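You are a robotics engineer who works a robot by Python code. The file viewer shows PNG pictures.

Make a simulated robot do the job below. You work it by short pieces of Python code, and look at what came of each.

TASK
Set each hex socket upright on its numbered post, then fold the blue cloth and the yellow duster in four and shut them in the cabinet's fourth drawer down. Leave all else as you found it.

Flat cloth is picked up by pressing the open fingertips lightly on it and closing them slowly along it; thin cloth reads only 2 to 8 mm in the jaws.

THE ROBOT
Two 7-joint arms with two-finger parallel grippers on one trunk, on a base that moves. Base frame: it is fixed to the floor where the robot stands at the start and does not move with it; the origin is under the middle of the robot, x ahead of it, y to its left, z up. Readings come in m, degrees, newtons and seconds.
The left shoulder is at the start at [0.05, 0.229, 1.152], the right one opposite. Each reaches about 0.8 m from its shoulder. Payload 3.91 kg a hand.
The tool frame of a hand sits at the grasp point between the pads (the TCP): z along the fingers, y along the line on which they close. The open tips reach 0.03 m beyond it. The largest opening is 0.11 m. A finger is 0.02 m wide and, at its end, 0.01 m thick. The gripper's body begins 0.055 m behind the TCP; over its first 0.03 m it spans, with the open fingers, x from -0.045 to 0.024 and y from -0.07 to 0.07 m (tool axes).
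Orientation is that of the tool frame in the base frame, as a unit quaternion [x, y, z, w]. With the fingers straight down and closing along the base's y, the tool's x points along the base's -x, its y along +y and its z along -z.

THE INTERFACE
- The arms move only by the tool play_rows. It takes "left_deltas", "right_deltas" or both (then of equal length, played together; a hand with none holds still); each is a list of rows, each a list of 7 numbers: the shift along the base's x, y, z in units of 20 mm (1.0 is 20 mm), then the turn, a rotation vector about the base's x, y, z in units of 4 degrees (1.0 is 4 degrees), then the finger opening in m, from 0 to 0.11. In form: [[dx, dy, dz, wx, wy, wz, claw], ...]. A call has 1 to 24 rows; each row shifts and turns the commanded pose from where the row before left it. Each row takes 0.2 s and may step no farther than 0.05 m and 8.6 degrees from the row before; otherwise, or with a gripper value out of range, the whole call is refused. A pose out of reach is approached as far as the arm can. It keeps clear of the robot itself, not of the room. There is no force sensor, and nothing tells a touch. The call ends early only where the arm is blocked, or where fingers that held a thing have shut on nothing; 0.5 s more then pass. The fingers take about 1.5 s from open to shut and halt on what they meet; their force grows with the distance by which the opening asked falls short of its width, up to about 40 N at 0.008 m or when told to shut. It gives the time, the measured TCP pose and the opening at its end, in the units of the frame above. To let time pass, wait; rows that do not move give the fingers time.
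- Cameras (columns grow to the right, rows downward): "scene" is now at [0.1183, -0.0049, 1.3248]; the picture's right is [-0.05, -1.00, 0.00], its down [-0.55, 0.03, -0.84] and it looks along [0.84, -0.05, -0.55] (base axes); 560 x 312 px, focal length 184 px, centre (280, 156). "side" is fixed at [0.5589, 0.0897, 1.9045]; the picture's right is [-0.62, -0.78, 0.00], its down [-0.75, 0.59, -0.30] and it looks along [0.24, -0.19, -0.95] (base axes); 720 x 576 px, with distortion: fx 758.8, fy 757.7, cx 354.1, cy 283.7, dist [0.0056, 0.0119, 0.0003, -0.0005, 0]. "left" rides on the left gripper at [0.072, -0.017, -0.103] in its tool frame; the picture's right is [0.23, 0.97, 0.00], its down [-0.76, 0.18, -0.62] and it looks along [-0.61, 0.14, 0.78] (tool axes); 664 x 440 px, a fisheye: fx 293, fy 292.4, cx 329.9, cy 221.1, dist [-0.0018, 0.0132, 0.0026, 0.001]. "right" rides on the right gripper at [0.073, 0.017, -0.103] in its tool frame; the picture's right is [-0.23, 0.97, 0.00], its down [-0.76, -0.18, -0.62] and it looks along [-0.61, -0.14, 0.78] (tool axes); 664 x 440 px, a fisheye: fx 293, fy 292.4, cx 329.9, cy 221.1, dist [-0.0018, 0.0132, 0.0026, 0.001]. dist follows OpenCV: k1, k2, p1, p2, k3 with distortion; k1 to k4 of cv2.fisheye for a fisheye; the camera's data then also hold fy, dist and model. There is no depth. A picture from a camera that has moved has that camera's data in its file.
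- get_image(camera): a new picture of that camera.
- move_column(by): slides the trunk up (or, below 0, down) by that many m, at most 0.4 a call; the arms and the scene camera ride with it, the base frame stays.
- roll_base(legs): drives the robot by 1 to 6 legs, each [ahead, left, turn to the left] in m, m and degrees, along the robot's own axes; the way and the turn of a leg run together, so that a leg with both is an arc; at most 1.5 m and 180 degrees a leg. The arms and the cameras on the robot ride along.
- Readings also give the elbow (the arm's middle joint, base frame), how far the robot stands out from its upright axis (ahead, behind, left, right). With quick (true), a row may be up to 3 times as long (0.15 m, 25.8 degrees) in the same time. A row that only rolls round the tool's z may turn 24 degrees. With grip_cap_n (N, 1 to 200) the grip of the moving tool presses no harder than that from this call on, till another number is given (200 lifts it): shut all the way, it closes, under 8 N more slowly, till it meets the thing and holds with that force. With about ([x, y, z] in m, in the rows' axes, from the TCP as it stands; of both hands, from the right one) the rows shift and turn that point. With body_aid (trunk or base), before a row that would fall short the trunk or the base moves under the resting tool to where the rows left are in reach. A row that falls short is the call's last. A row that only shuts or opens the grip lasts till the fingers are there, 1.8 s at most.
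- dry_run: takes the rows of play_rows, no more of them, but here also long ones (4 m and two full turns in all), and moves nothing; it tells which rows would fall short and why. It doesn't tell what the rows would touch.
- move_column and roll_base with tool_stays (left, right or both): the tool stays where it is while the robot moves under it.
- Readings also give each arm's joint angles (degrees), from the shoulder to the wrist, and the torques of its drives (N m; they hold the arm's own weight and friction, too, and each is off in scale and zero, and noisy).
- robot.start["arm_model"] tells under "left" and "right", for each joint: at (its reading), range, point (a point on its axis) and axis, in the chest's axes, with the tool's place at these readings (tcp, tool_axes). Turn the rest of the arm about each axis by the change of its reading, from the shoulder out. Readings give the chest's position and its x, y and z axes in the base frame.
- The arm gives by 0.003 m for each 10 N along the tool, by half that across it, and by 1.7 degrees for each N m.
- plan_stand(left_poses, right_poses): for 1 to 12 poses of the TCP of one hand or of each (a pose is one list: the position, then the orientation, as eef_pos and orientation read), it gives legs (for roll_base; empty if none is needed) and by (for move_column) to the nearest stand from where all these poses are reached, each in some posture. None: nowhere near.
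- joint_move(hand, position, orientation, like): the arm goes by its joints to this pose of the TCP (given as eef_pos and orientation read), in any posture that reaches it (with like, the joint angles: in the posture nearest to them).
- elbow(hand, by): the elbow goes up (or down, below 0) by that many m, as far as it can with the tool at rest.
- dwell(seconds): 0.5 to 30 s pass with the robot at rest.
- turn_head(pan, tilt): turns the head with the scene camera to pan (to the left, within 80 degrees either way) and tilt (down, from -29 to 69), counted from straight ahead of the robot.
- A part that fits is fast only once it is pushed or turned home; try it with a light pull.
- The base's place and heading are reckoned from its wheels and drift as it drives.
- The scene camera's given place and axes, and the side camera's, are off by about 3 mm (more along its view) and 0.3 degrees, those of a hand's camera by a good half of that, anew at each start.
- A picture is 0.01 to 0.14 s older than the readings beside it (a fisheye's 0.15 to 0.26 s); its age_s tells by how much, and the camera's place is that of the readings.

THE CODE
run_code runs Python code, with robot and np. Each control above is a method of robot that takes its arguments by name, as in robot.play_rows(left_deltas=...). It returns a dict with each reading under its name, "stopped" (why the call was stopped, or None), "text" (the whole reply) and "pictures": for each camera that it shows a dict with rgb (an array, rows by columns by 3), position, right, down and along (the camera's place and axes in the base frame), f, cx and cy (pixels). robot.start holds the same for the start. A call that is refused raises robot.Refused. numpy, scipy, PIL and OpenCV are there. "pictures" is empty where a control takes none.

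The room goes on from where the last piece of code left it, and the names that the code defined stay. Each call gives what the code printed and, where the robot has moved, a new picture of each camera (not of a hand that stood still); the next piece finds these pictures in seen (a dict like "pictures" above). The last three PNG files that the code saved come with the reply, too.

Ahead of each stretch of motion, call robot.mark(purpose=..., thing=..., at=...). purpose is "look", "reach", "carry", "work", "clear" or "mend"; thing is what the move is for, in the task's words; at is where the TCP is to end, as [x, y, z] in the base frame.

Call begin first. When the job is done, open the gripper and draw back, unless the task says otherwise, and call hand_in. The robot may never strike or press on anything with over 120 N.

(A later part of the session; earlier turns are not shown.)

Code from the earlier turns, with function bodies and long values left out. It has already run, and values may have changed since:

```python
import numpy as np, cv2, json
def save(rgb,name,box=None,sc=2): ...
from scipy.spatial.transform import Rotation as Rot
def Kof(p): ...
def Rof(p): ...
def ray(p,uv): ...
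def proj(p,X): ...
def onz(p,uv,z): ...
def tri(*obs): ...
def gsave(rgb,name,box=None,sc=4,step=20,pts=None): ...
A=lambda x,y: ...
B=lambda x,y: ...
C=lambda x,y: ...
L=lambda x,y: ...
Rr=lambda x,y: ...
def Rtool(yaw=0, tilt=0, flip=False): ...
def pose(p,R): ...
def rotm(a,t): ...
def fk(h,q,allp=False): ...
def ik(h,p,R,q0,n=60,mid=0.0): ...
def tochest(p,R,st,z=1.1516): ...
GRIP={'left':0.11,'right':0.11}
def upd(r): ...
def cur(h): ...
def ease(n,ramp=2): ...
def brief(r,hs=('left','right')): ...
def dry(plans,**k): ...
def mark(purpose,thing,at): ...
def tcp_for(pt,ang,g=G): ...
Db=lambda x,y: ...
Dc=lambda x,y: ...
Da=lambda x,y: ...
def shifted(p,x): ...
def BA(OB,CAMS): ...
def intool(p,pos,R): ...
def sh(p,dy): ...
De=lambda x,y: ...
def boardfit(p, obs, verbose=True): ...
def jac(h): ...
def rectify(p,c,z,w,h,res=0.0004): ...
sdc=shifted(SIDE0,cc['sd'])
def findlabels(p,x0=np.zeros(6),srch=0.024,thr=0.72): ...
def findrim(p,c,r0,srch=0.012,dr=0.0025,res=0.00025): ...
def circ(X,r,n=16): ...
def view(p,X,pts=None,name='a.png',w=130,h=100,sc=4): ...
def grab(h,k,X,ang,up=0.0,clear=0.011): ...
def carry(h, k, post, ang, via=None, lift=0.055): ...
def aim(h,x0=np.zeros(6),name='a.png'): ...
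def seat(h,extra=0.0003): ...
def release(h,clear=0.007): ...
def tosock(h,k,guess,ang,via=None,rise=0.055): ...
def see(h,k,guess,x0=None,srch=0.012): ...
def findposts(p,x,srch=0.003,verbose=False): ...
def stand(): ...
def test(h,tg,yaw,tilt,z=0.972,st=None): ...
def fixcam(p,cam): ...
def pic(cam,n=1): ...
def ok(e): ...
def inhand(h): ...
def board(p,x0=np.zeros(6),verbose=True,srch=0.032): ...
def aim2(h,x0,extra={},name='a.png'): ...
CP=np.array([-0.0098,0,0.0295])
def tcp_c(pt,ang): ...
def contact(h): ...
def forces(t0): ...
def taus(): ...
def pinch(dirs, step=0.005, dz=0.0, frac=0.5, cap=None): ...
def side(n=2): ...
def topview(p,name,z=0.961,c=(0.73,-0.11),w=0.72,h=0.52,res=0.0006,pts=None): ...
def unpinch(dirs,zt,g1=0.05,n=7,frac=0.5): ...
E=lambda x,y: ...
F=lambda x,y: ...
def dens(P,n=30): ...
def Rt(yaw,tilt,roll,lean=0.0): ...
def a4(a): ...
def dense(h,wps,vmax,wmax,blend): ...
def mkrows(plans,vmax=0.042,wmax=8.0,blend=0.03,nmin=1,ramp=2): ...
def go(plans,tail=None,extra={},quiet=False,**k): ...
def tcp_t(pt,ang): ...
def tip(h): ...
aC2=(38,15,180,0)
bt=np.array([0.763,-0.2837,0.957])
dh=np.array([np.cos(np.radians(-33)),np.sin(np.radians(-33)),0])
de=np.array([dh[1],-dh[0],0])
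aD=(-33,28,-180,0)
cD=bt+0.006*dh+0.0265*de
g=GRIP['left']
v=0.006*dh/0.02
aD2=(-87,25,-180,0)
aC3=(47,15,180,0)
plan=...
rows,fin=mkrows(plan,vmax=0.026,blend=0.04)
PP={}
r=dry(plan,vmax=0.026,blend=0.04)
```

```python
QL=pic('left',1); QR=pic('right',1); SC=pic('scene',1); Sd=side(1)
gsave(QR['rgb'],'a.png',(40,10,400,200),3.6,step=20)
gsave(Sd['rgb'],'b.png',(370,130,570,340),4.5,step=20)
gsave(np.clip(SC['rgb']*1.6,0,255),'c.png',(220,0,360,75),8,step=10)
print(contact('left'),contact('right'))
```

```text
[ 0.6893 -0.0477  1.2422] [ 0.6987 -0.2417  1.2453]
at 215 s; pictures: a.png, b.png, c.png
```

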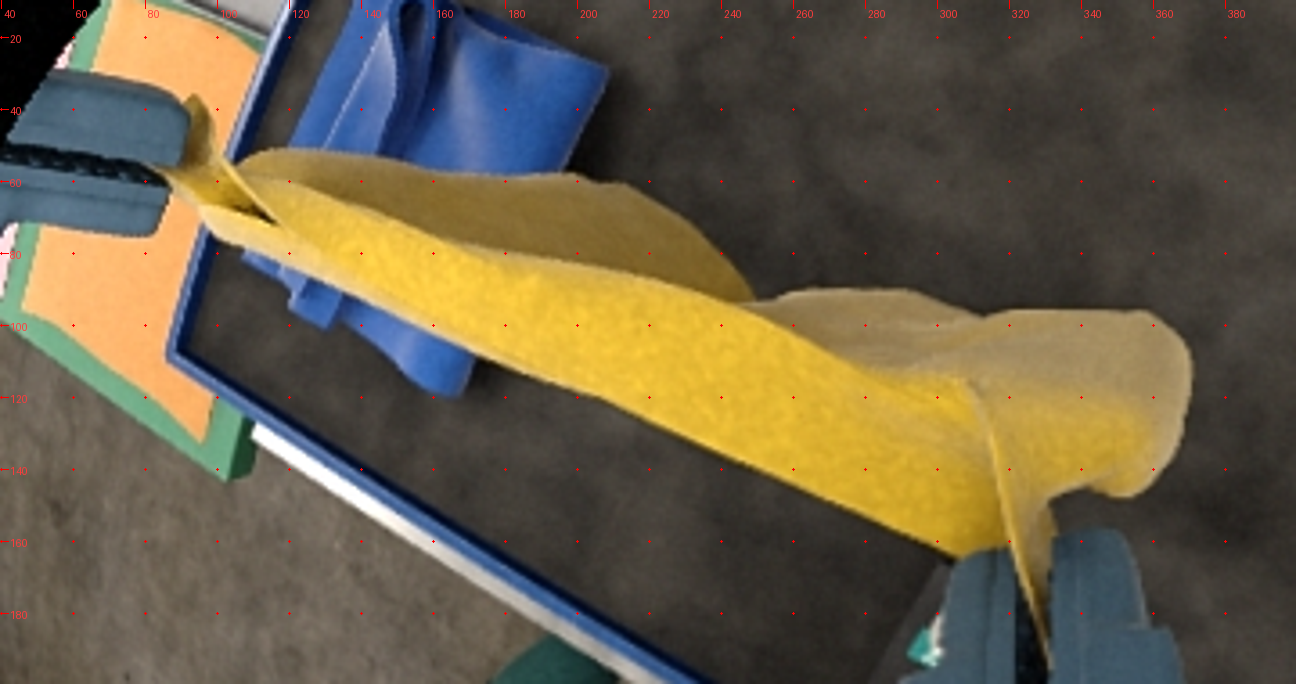

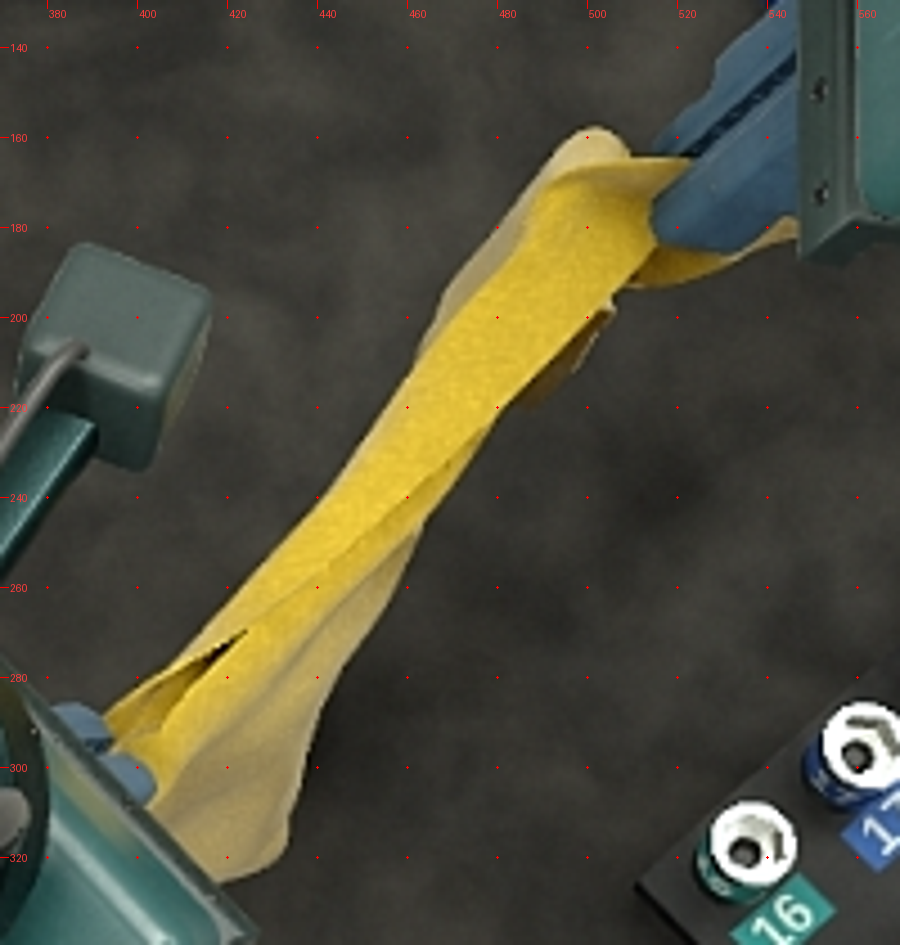

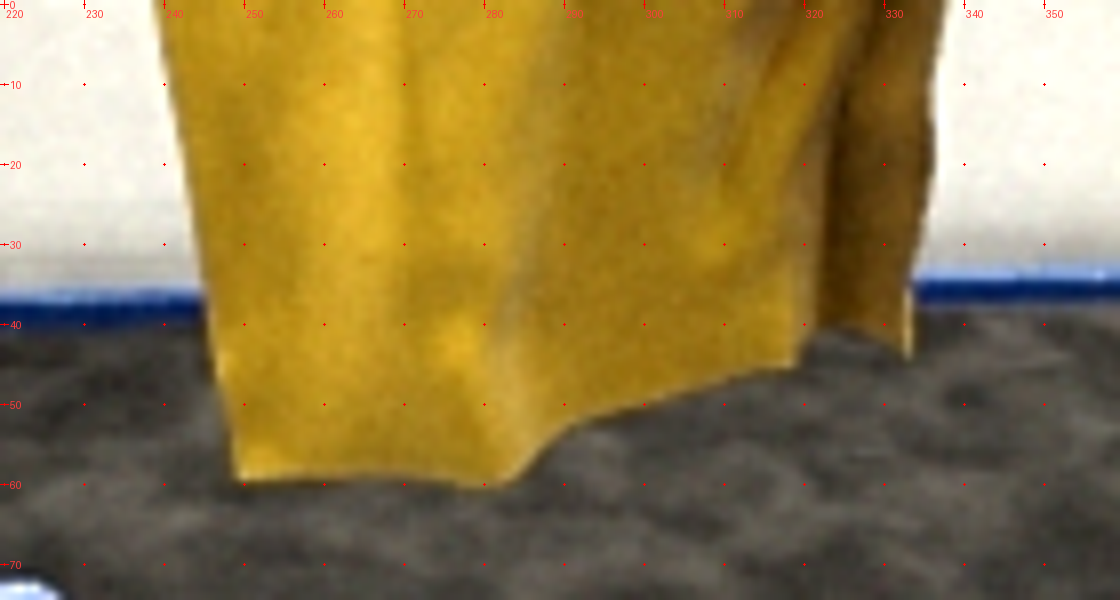

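```python
def sep(plan,**k):
    rows,fin=mkrows(plan,**k); PP={}
    for h in rows:
        p,R=cur(h); L_=[]
        for r_ in rows[h]:
            p=p+0.02*np.array(r_[:3]); R=Rot.from_rotvec(np.radians(4*np.array(r_[3:6]))).as_matrix()@R; L_.append(p+R@CP)
        PP[h]=np.array(L_)
    d=np.linalg.norm(PP['left']-PP['right'],axis=1); print('sep',d.round(3)); return d
aL1=(-87,22,-180,5); aL2=(-87,20,-180,24); aR1=(47,15,180,0); aR2=(47,22,180,0)
plan={'left':[(tcp_c([0.665,-0.038,1.185],aL1),aL1,None),(tcp_c([0.745,-0.036,1.115],(-87,21,-180,15)),(-87,21,-180,15),None),(tcp_c([0.812,-0.034,1.05],aL2),aL2,None)],
      'right':[(tcp_c([0.668,-0.224,1.168],aR1),aR1,None),(tcp_c([0.748,-0.222,1.097],(47,18,180,0)),(47,18,180,0),None),(tcp_c([0.815,-0.220,1.03],aR2),aR2,None)]}
d=sep(plan,vmax=0.016,blend=0.015); r=dry(plan,vmax=0.016,blend=0.015)
if 'every row' in r['text'] and d.max()<0.196:
    mark("work","yellow duster",plan['left'][-1][0]); go(plan,vmax=0.016,blend=0.015)
    gsave(pic('scene',3)['rgb'],'a.png',(200,0,380,110),6,step=0)
    print(contact('left'),contact('right'))
```

```text
sep [0.194 0.193 0.192 0.191 0.19  0.188 0.186 0.186 0.186 0.186 0.186 0.186 0.187 0.187 0.187 0.187 0.187 0.187 0.187 0.187]
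20 rows; every row is in reach
left 20 rows; off mm [ 0.5  2.2 -0.8] deg [ 0.42 -0.23  0.25]
right 20 rows; off mm [ 1.5 -2.7 -0.9] deg [-0.13 -0.16 -0.34]
t 219.6 stopped: None
  left [ 0.7998 -0.0316  1.0776] gap 0.0021 q [ 98.  25. -86.  69. -89.  68. -46.] tau [16.11  2.62  5.46 -1.26 -0.41 -0.24  0.06]
  right [ 0.8152 -0.2241  1.0601] gap 0.0024 q [ 105.   17. -105.   51.  -67.   70.  -15.] tau [16.87  2.19  4.64 -2.4  -0.45 -0.21 -0.14]
[ 0.8126 -0.0316  1.0493] [ 0.8166 -0.2227  1.0291]
at 220 s; pictures: scene, right, left, side, a.png
```

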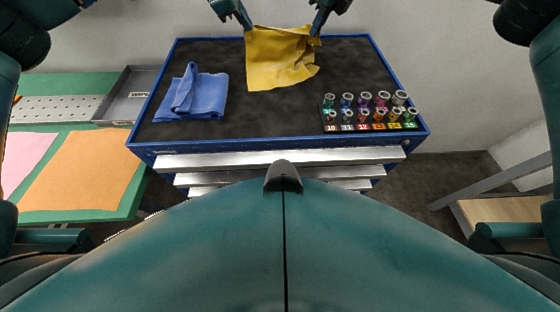

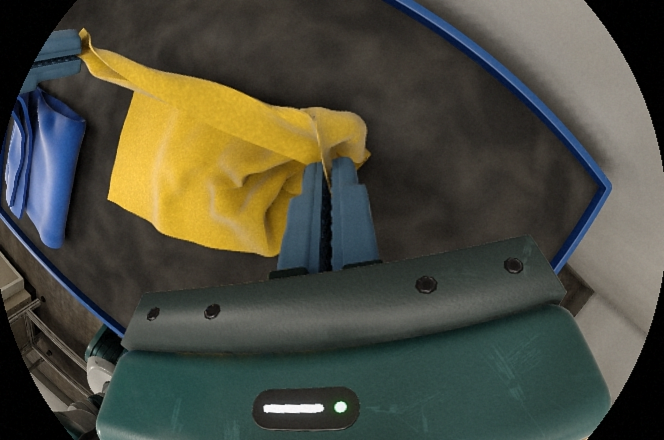

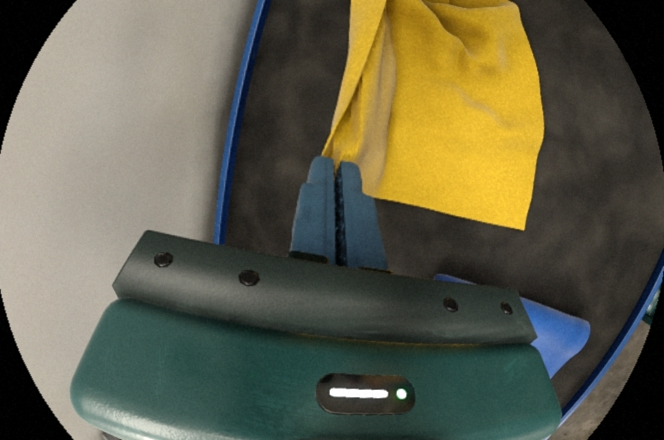

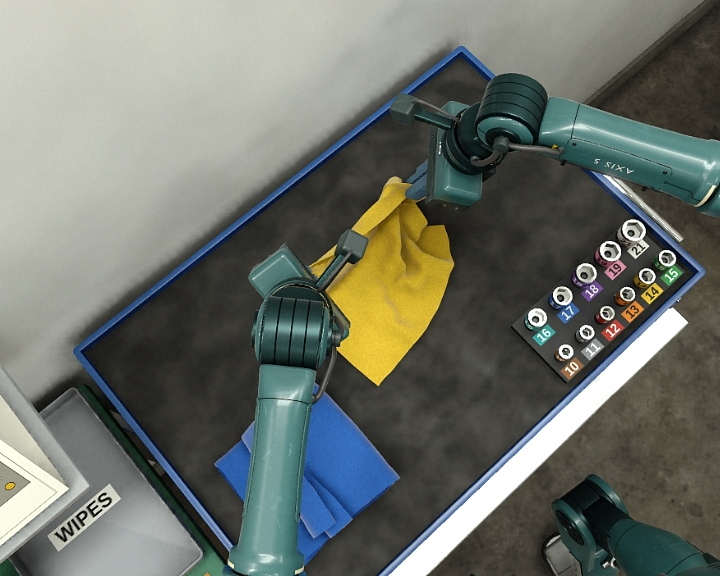

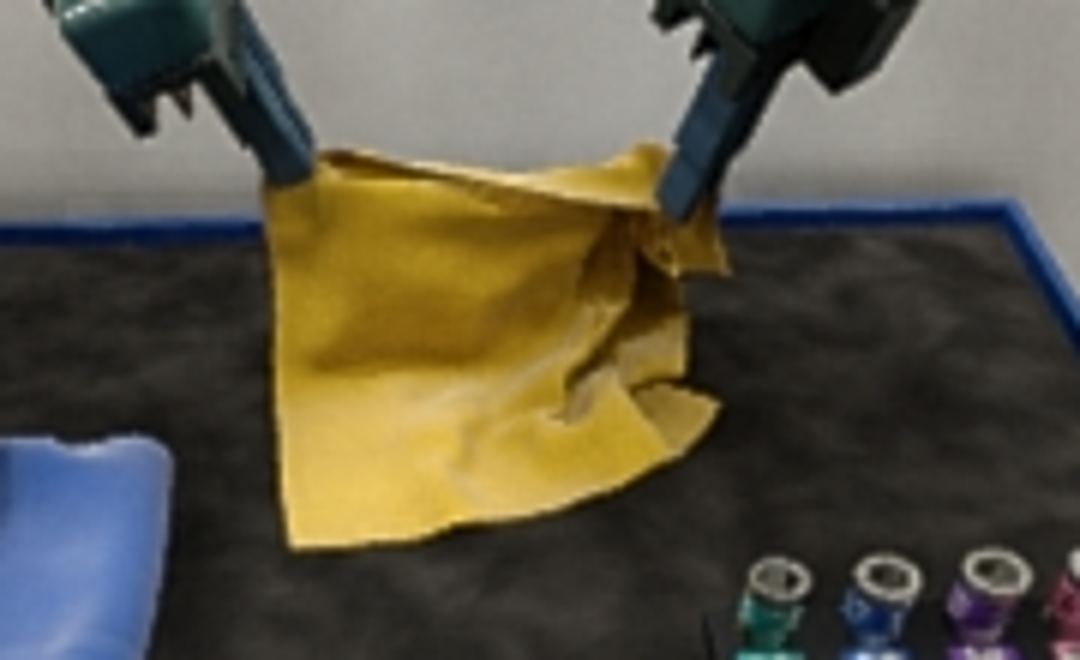

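```python
aL3=(-87,12,-180,34); aR3=(30,31,180,0)
plan={'left':[(tcp_t([0.85,-0.034,1.015],(-87,16,-180,30)),(-87,16,-180,30),None),(tcp_t([0.875,-0.036,0.982],aL3),aL3,None)],
      'right':[(tcp_c([0.865,-0.22,1.005],(38,27,180,0)),(38,27,180,0),None),(tcp_c([0.89,-0.22,0.975],aR3),aR3,None)]}
d=sep(plan,vmax=0.016,blend=0.015); r=dry(plan,vmax=0.016,blend=0.015)
if 'every row' in r['text'] and d.max()<0.196:
    mark("work","yellow duster",plan['left'][-1][0]); go(plan,vmax=0.016,blend=0.015)
    p,R=cur('right'); aR4=(15,22,180,0); tg=tcp_c([0.80,-0.27,1.06],aR4)
    mark("clear","yellow duster",tg)
    go({'right':[(p+[0,-0.006,0],aR3,0.025,0.3),(p+[-0.004,-0.016,0.02],aR3,0.04,0.5),(p+[-0.02,-0.03,0.07],aR3,0.04),(tg,aR4,0.03)]},vmax=0.026,blend=0.01)
    QR=pic('right',2); topview(QR,'a.png',c=(0.8,-0.17),w=0.4,h=0.34,res=0.0005,z=0.96)
    gsave(pic('scene',3)['rgb'],'b.png',(200,0,380,110),6,step=0)
```

```text
sep [0.193 0.193 0.194 0.195 0.196 0.195 0.194 0.194]
8 rows; every row is in reach
left 8 rows; off mm [-0.7 -2.6  1.3] deg [-0.56  0.04 -0.26]
right 8 rows; off mm [-1.5  3.1 -0.6] deg [0.4  0.33 0.81]
t 221.6 stopped: None
  left [ 0.8579 -0.0333  1.0072] gap 0.0021 q [  94.   18.  -95.   59. -101.   56.  -45.] tau [16.77  5.56  4.05 -3.05 -0.76  0.6  -0.02]
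  right [ 0.8826 -0.2203  1.0047] gap 0.0028 q [  96.    9. -105.   34.  -70.   56.   -8.] tau [18.61  5.54  2.34 -4.61 -1.16 -0.45  0.11]
right 10 rows; off mm [ 1.  -5.   0.6] deg [-0.58 -0.15 -1.07]
t 224.1 stopped: None
  right [ 0.7991 -0.2755  1.0916] gap 0.0311 q [ 116.   23. -115.   65.  -72.   68.   24.] tau [15.86 -1.35  5.7  -2.99 -0.09 -0.3  -0.15]
at 224 s; pictures: scene, right, left, side, a.png, b.png
```

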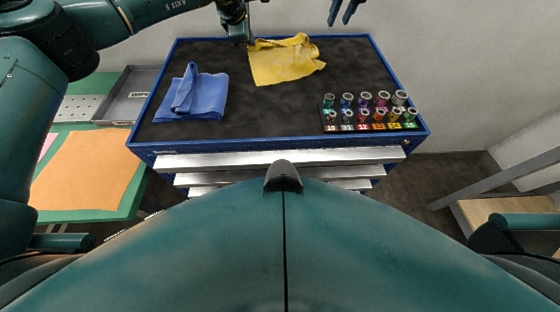

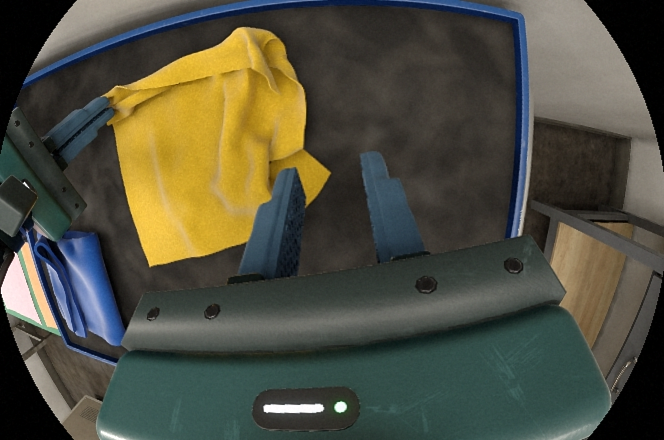

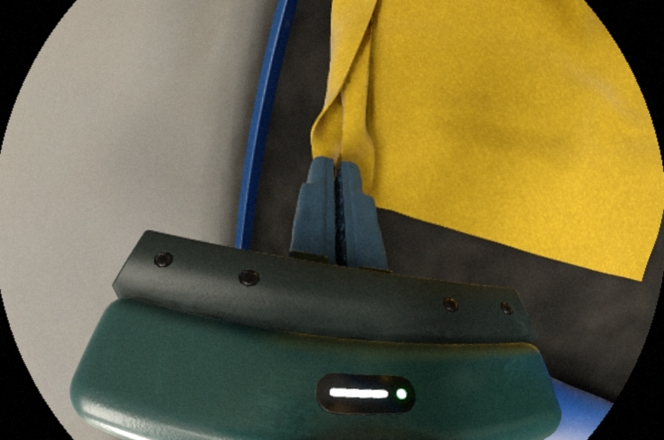

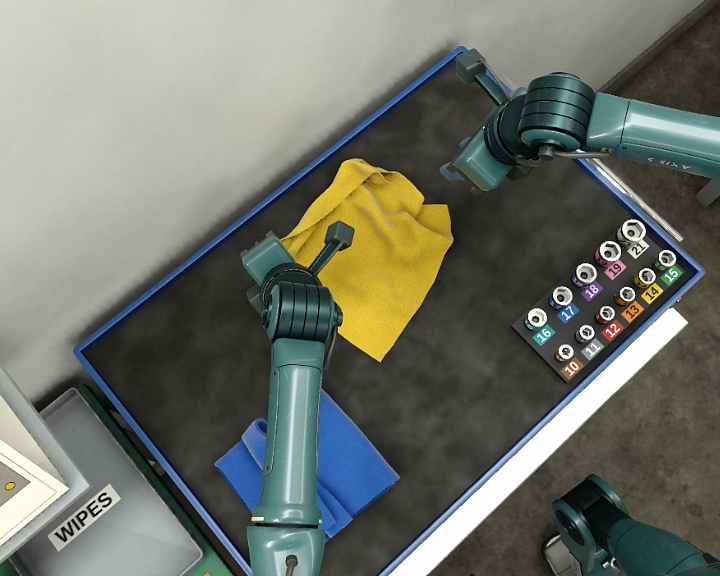

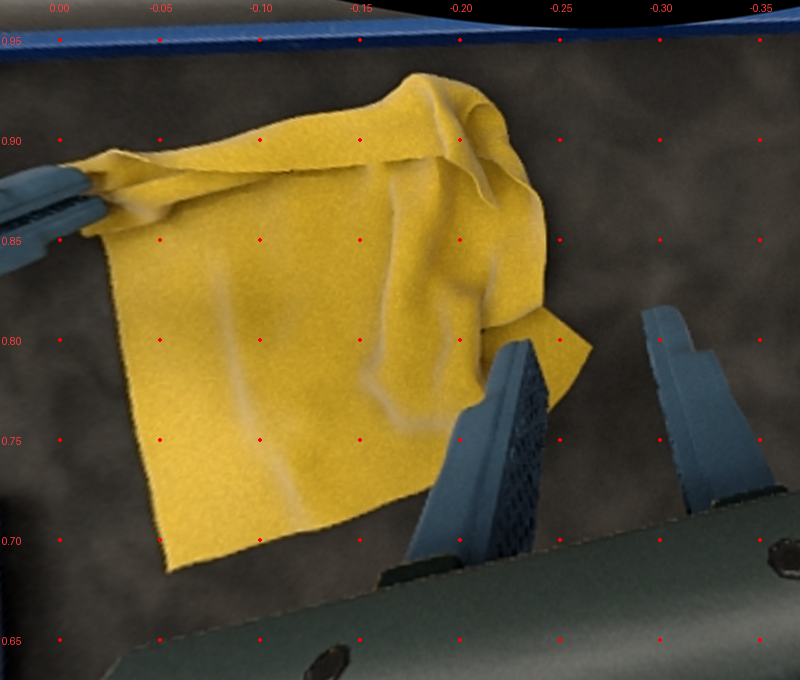

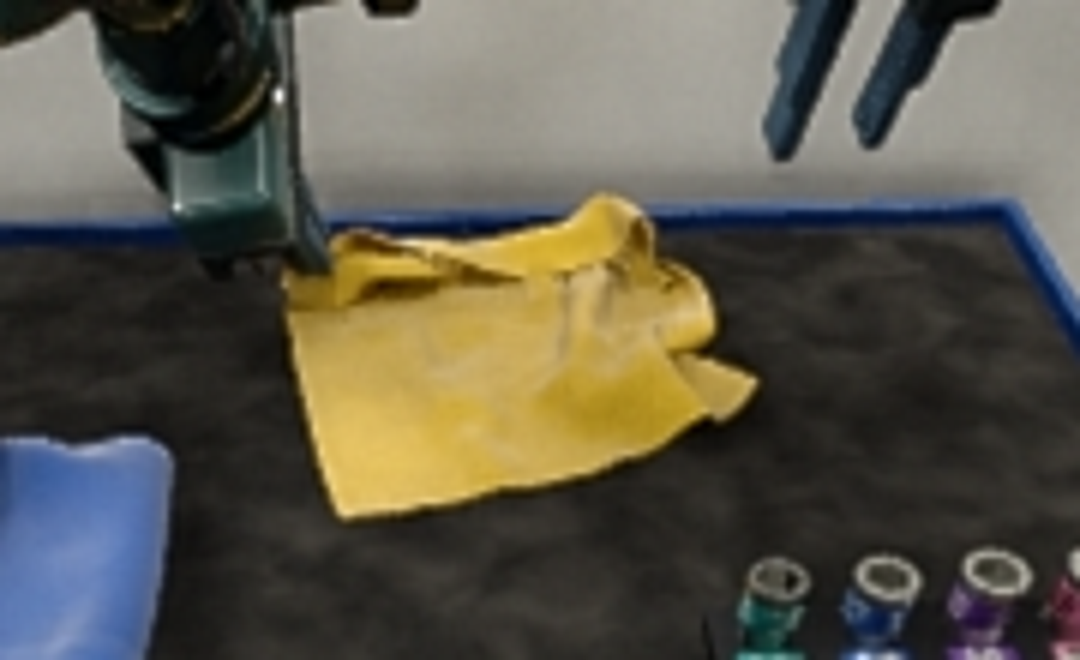

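```python
QR=pic('right',3); Sd=side(3)
gsave(QR['rgb'],'a.png',(190,10,370,250),4.5,step=20)
gsave(Sd['rgb'],'b.png',(320,150,470,290),6,step=10)
```

```text
at 224 s; pictures: a.png, b.png
```

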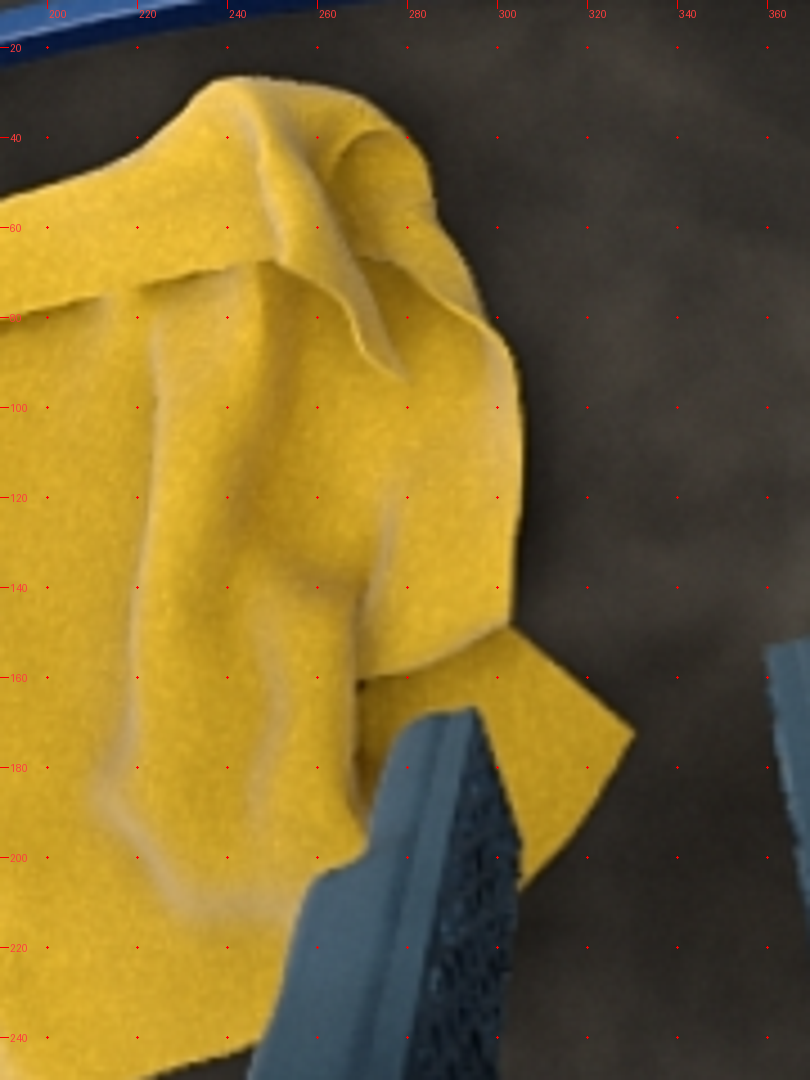

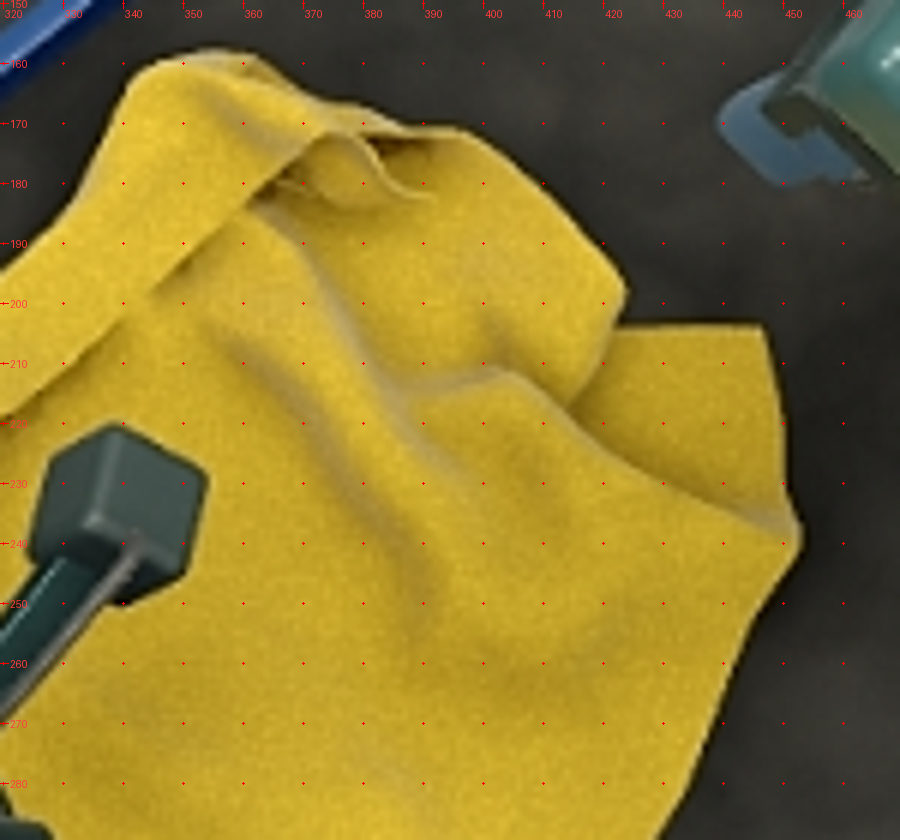

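```python
nt=onz(QR,(330.5,172.5),0.958); print(nt)
a1=(32,18,180,0); a2=(0,18,180,0); cN=nt+[-0.008,0.017,0]; cN[2]=0.956
t0=taus(); mark("mend","yellow duster",tcp_c(cN,a1))
go({'right':[(tcp_c(cN+[-0.003,-0.003,0.04],a1),a1,0.0),(tcp_c(cN+[0,0,0.01],a1),a1,0.0),(tcp_c(cN,a1),a1,0.0,0.35)]},vmax=0.02,blend=0.01); forces({'right':t0['right']})
gsave(pic('right',1)['rgb'],'a.png',(160,20,460,280),3,step=0)
```

```text
[ 0.7964 -0.2658  0.958 ]
right 9 rows; off mm [-0.   1.4  2.8] deg [0.04 0.05 0.33]
t 226.1 stopped: None
  right [ 0.7885 -0.2473  0.9899] gap 0.0 q [ 105.   22. -114.   66.  -71.   61.    7.] tau [14.19  0.08  3.55 -1.55 -0.16 -0.28 -0.07]
right force ~ [4.  3.  2.3] contact pt [ 0.7883 -0.2474  0.9588]
at 226 s; pictures: scene, right, side, a.png
```

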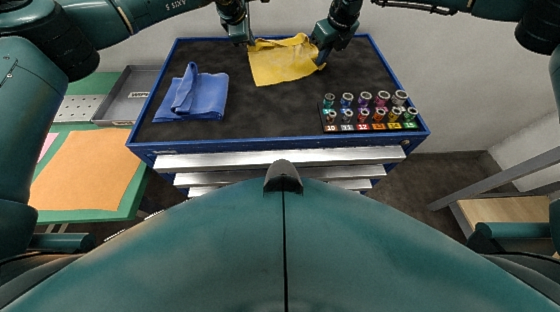

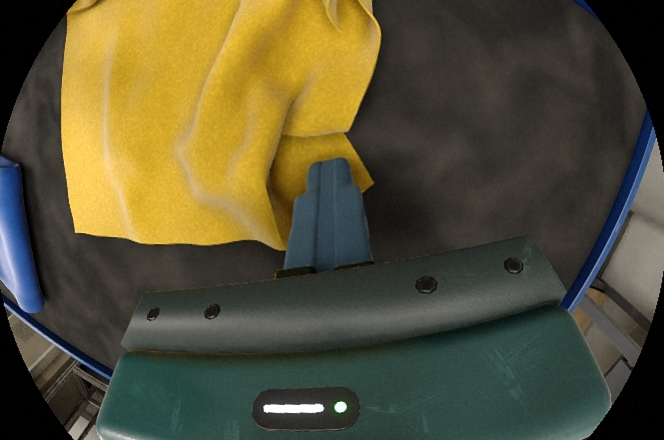

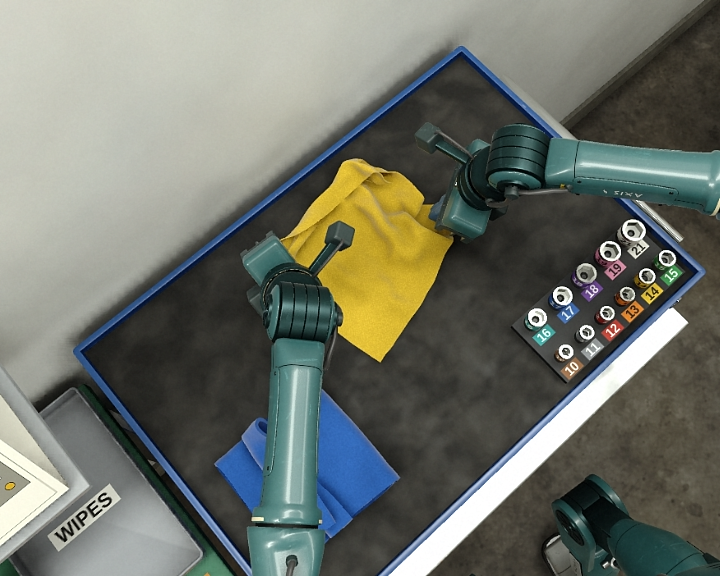

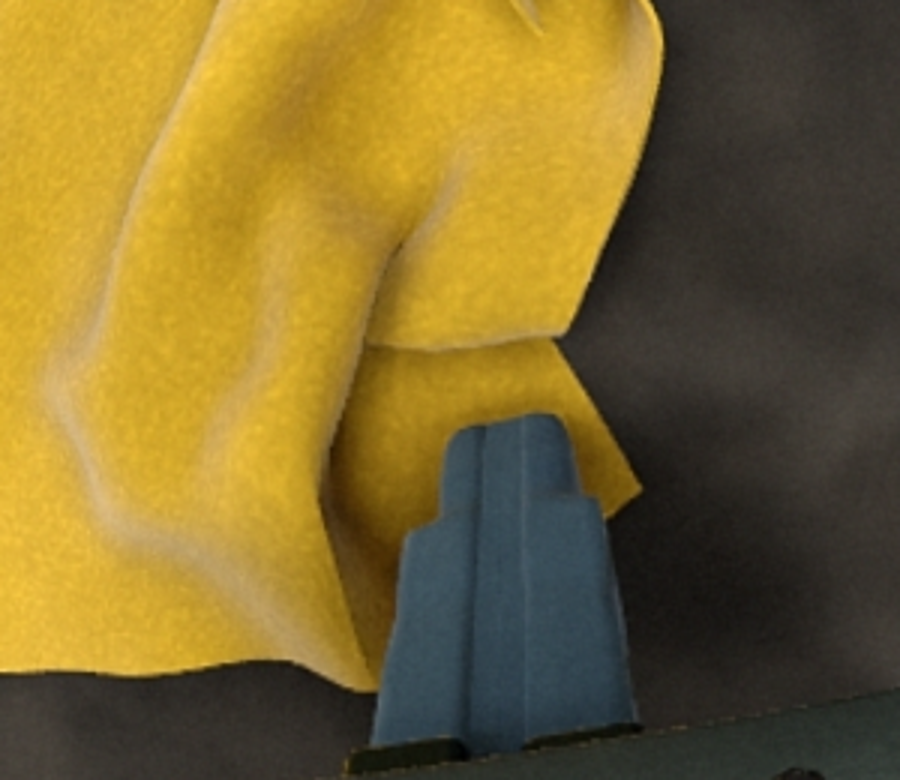

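```python
z=contact('right')[2]
plan={'right':[(tcp_c([0.75,-0.274,z],(15,18,180,0)),(15,18,180,0),None),(tcp_c([0.70,-0.268,z],a2),a2,None)],
      'left':[(tcp_t([0.866,-0.030,0.98],aL3),aL3,None)]}
mark("mend","yellow duster",plan['right'][-1][0]); go(plan,vmax=0.011,blend=0.02); forces({'right':t0['right']})
topview(side(),'a.png',c=(0.8,-0.17),w=0.4,h=0.34,res=0.0005,z=0.96)
gsave(pic('scene',3)['rgb'],'b.png',(200,0,380,110),6,step=0)
```

```text
right 11 rows; off mm [ 0.9 -0.2 -0.1] deg [ 0.21 -0.06  0.15]
left 11 rows; off mm [ 0.4 -0.4 -0.1] deg [ 0.12 -0.01  0.04]
t 228.6 stopped: None
  right [ 0.7011 -0.2682  0.9898] gap 0.0 q [ 118.   29. -126.   96.  -83.   59.   62.] tau [11.26 -0.67  3.68 -1.47  0.29  0.26 -0.08]
  left [ 0.85   -0.0251  1.0038] gap 0.0021 q [  94.   20.  -96.   62. -102.   56.  -43.] tau [17.    1.26  5.66 -0.91 -0.17 -0.59  0.  ]
right force ~ [1.5 1.1 7.8] contact pt [ 0.7009 -0.2681  0.9587]
at 229 s; pictures: scene, right, left, side, a.png, b.png
```

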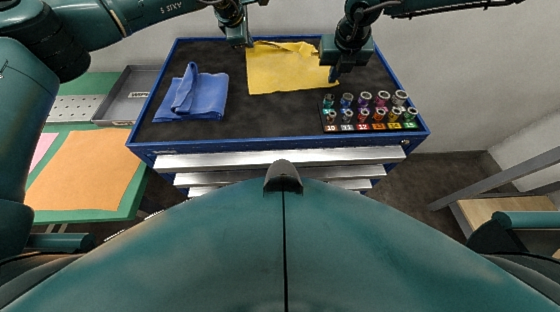

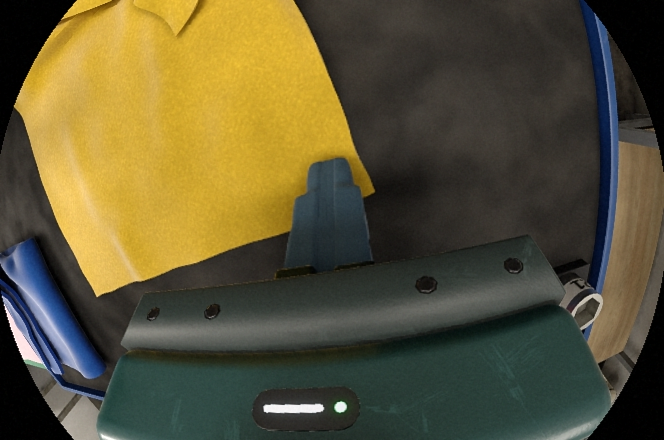

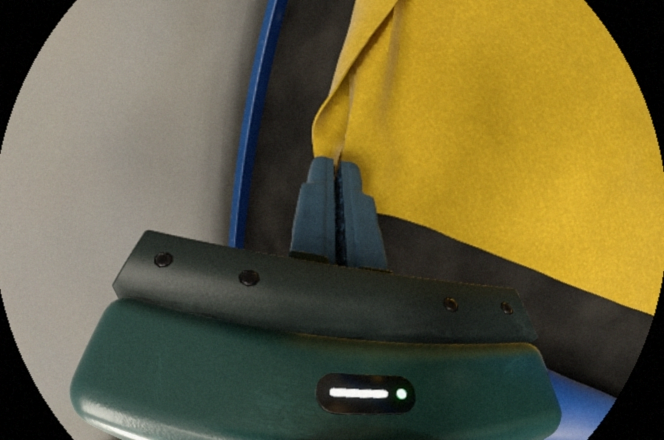

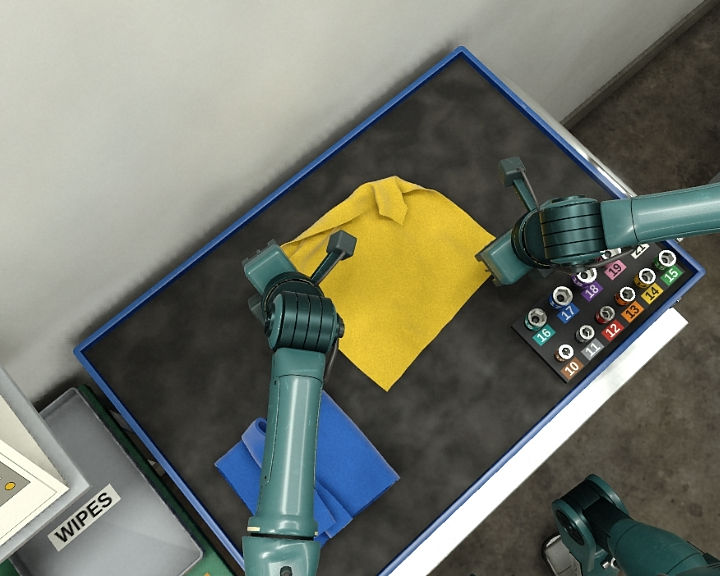

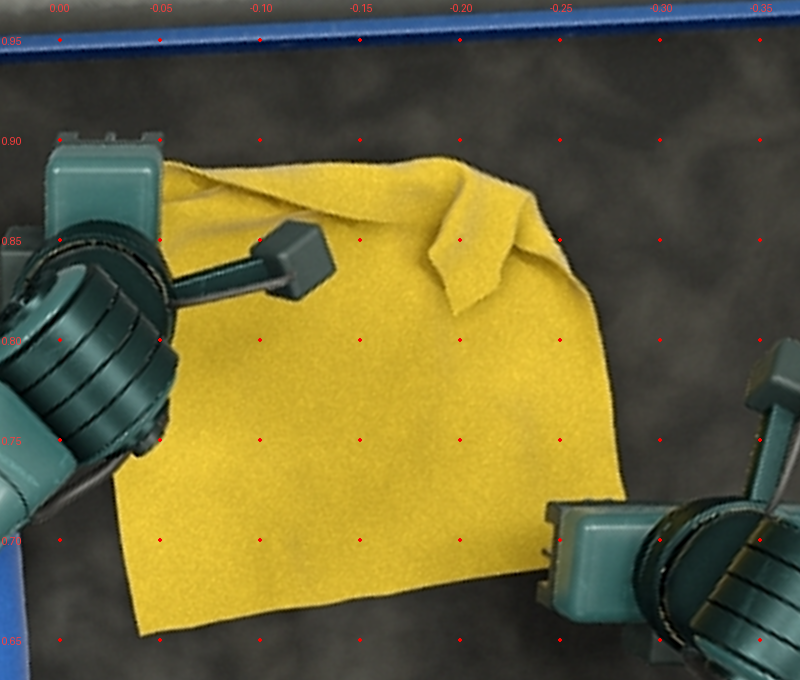

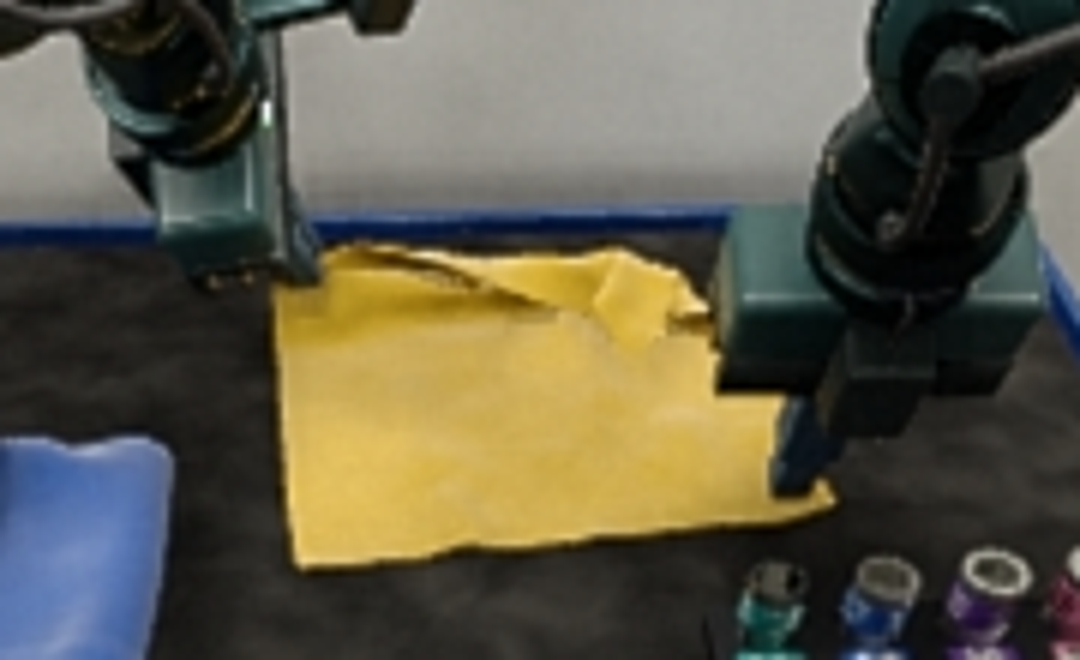

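```python
aC=(-8,20,180,0); p,R=cur('right'); hv=tcp_c([0.826,-0.203,1.01],aC)
mark("reach","yellow duster",hv)
go({'right':[(p+[0,0,0.04],a2,0.02,0.7),(hv+[-0.01,-0.005,0.01],aC,0.045),(hv,aC,0.045,0.6)]},vmax=0.03,blend=0.02)
QR=pic('right',3); QL=pic('left',3); SC=pic('scene',4)
gsave(QR['rgb'],'a.png',(240,60,440,240),5,step=10)
gsave(SC['rgb'],'b.png',(270,25,340,70),12,step=10)
```

```text
right 9 rows; off mm [-1.4  0.2 -2.4] deg [-0.21  0.28  0.04]
t 230.8 stopped: None
  right [ 0.8237 -0.2027  1.0387] gap 0.0437 q [ 108.    4. -118.   47.  -74.   70.   48.] tau [17.7   1.49  3.68 -2.88 -0.34 -0.33 -0.07]
at 231 s; pictures: scene, right, side, a.png, b.png
```

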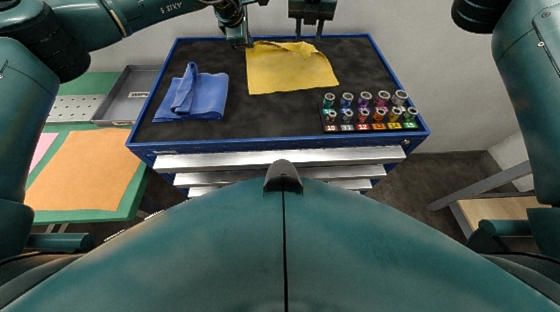

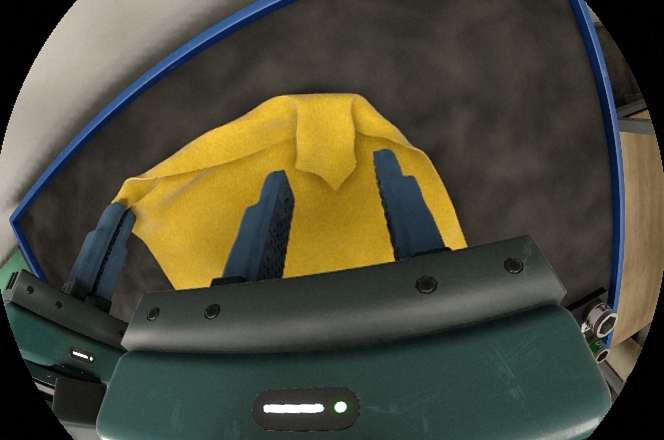

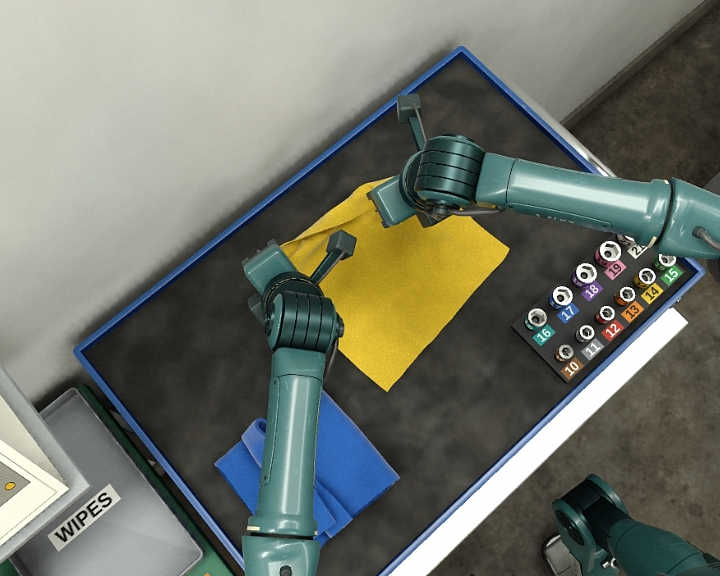

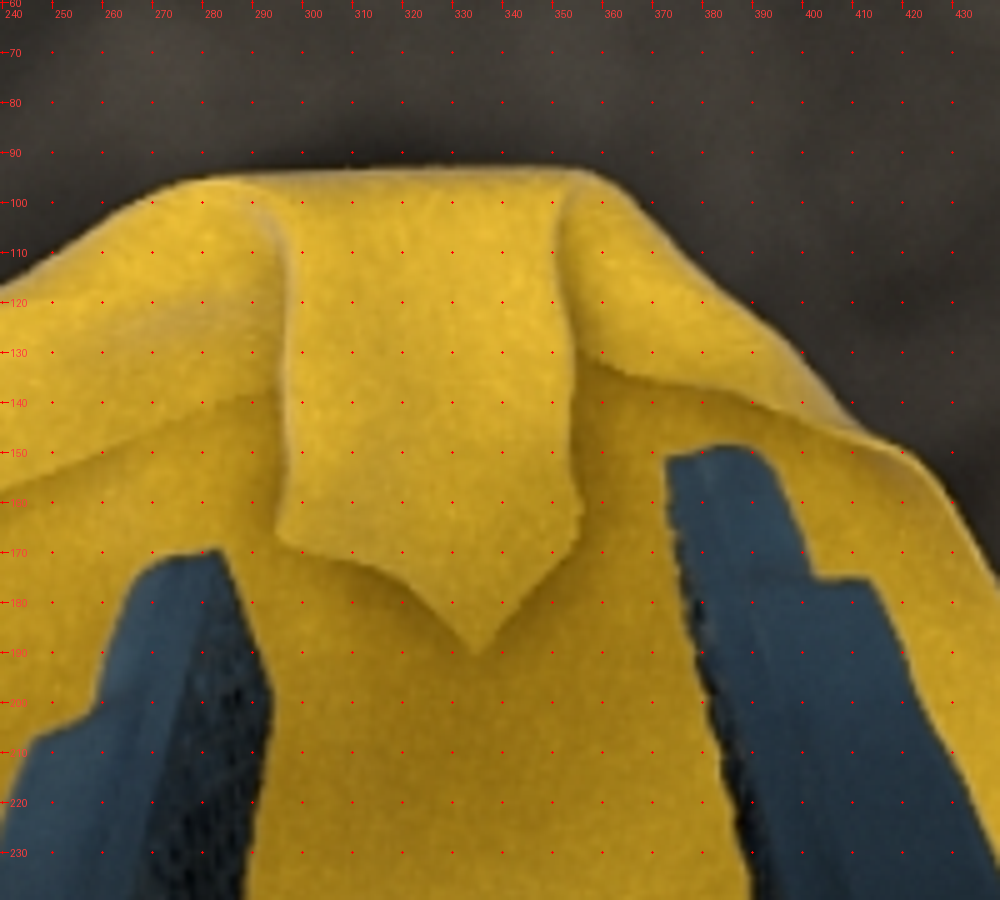

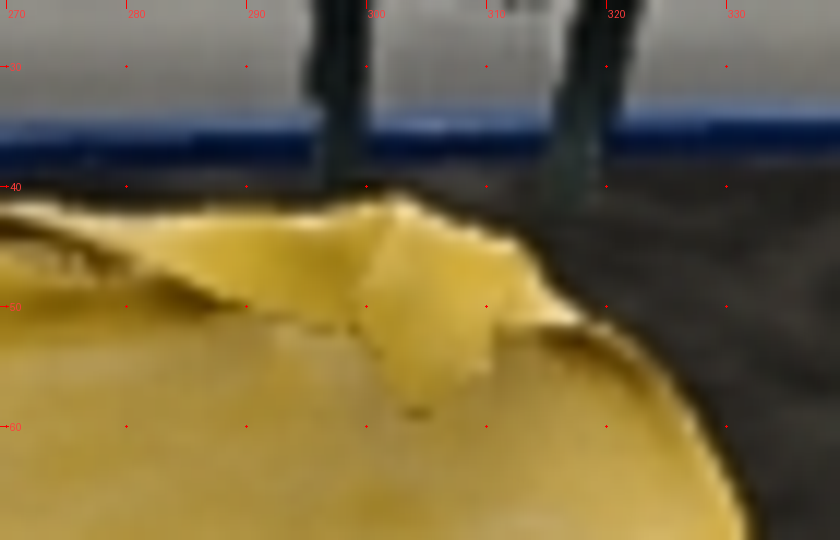

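```python
for nm,m_,uv,us in (('L',(0.8425,-0.185),(295,167),(299.3,49)),('R',(0.8265,-0.219),(355.5,167),(310.3,55)),('tip',(0.813,-0.1975),(335,190),(304.3,58.5))):
    print(nm,tri((sdc,proj(sdc,[m_[0]-0.002,m_[1]+0.002,0.96])),(QR,uv)),tri((SC,us),(QR,uv)))
for uv in ((297,140),(354,140),(325,150)): print(onz(QR,uv,0.972))
Sd=side(2); print('m',onz(Sd,(387.5,391),0.96),'n',onz(Sd,(509.5,249),0.96))
```

```text
L (array([ 0.8388, -0.1792,  0.97  ]), array([0.0016, 0.0016])) (array([ 0.8409, -0.1813,  0.9814]), array([0.0004, 0.0004]))
R (array([ 0.8247, -0.2161,  0.9609]), array([0.0008, 0.0008])) (array([ 0.8267, -0.2159,  0.9706]), array([0., 0.]))
tip (array([ 0.8129, -0.1964,  0.955 ]), array([0.0008, 0.0008])) (array([ 0.8156, -0.1972,  0.9659]), array([0.0001, 0.0001]))
[ 0.8564 -0.1865  0.972 ]
[ 0.8437 -0.2209  0.972 ]
[ 0.8439 -0.2012  0.972 ]
m [ 0.6519 -0.0409  0.96  ] n [ 0.6968 -0.2862  0.96  ]
at 231 s; pictures: none, as the robot has not moved
```

```python
aC=(-18,15,180,0); cC=np.array([0.831,-0.1975,0.9612]); t0=taus()
plan={'right':[(tcp_c(cC+[0,0,0.02],aC),aC,0.048),(tcp_c(cC,aC),aC,0.048,0.5)]}
r=dry(plan,vmax=0.014,blend=0.008)
if 'every row' in r['text']:
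    mark("reach","yellow duster",plan['right'][-1][0]); go(plan,vmax=0.014,blend=0.008); print(contact('right'))
    A_=pic('right',1)
    r=pinch({'right':np.zeros(3)},step=0.006)
    gsave(np.hstack([A_['rgb'][60:260,230:440],pic('right',1)['rgb'][60:260,230:440]]),'a.png',None,3.2,step=0)
```

```text
7 rows; every row is in reach
right 7 rows; off mm [ 0.5 -1.4 -0.3] deg [-0.05  0.11 -0.  ]
t 232.5 stopped: None
  right [ 0.8332 -0.1995  0.9919] gap 0.0479 q [  99.   -4. -118.   29.  -72.   75.   49.] tau [18.32  1.32  2.51 -3.25 -0.22 -0.22 -0.11]
[ 0.8314 -0.199   0.9609]
t 236.6 stopped: None
  right [ 0.8332 -0.1991  0.9918] gap 0.0032 q [  99.   -4. -118.   29.  -72.   75.   49.] tau [17.63  1.52  2.28 -3.2  -0.29 -0.05 -0.08]
at 237 s; pictures: scene, right, side, a.png
```

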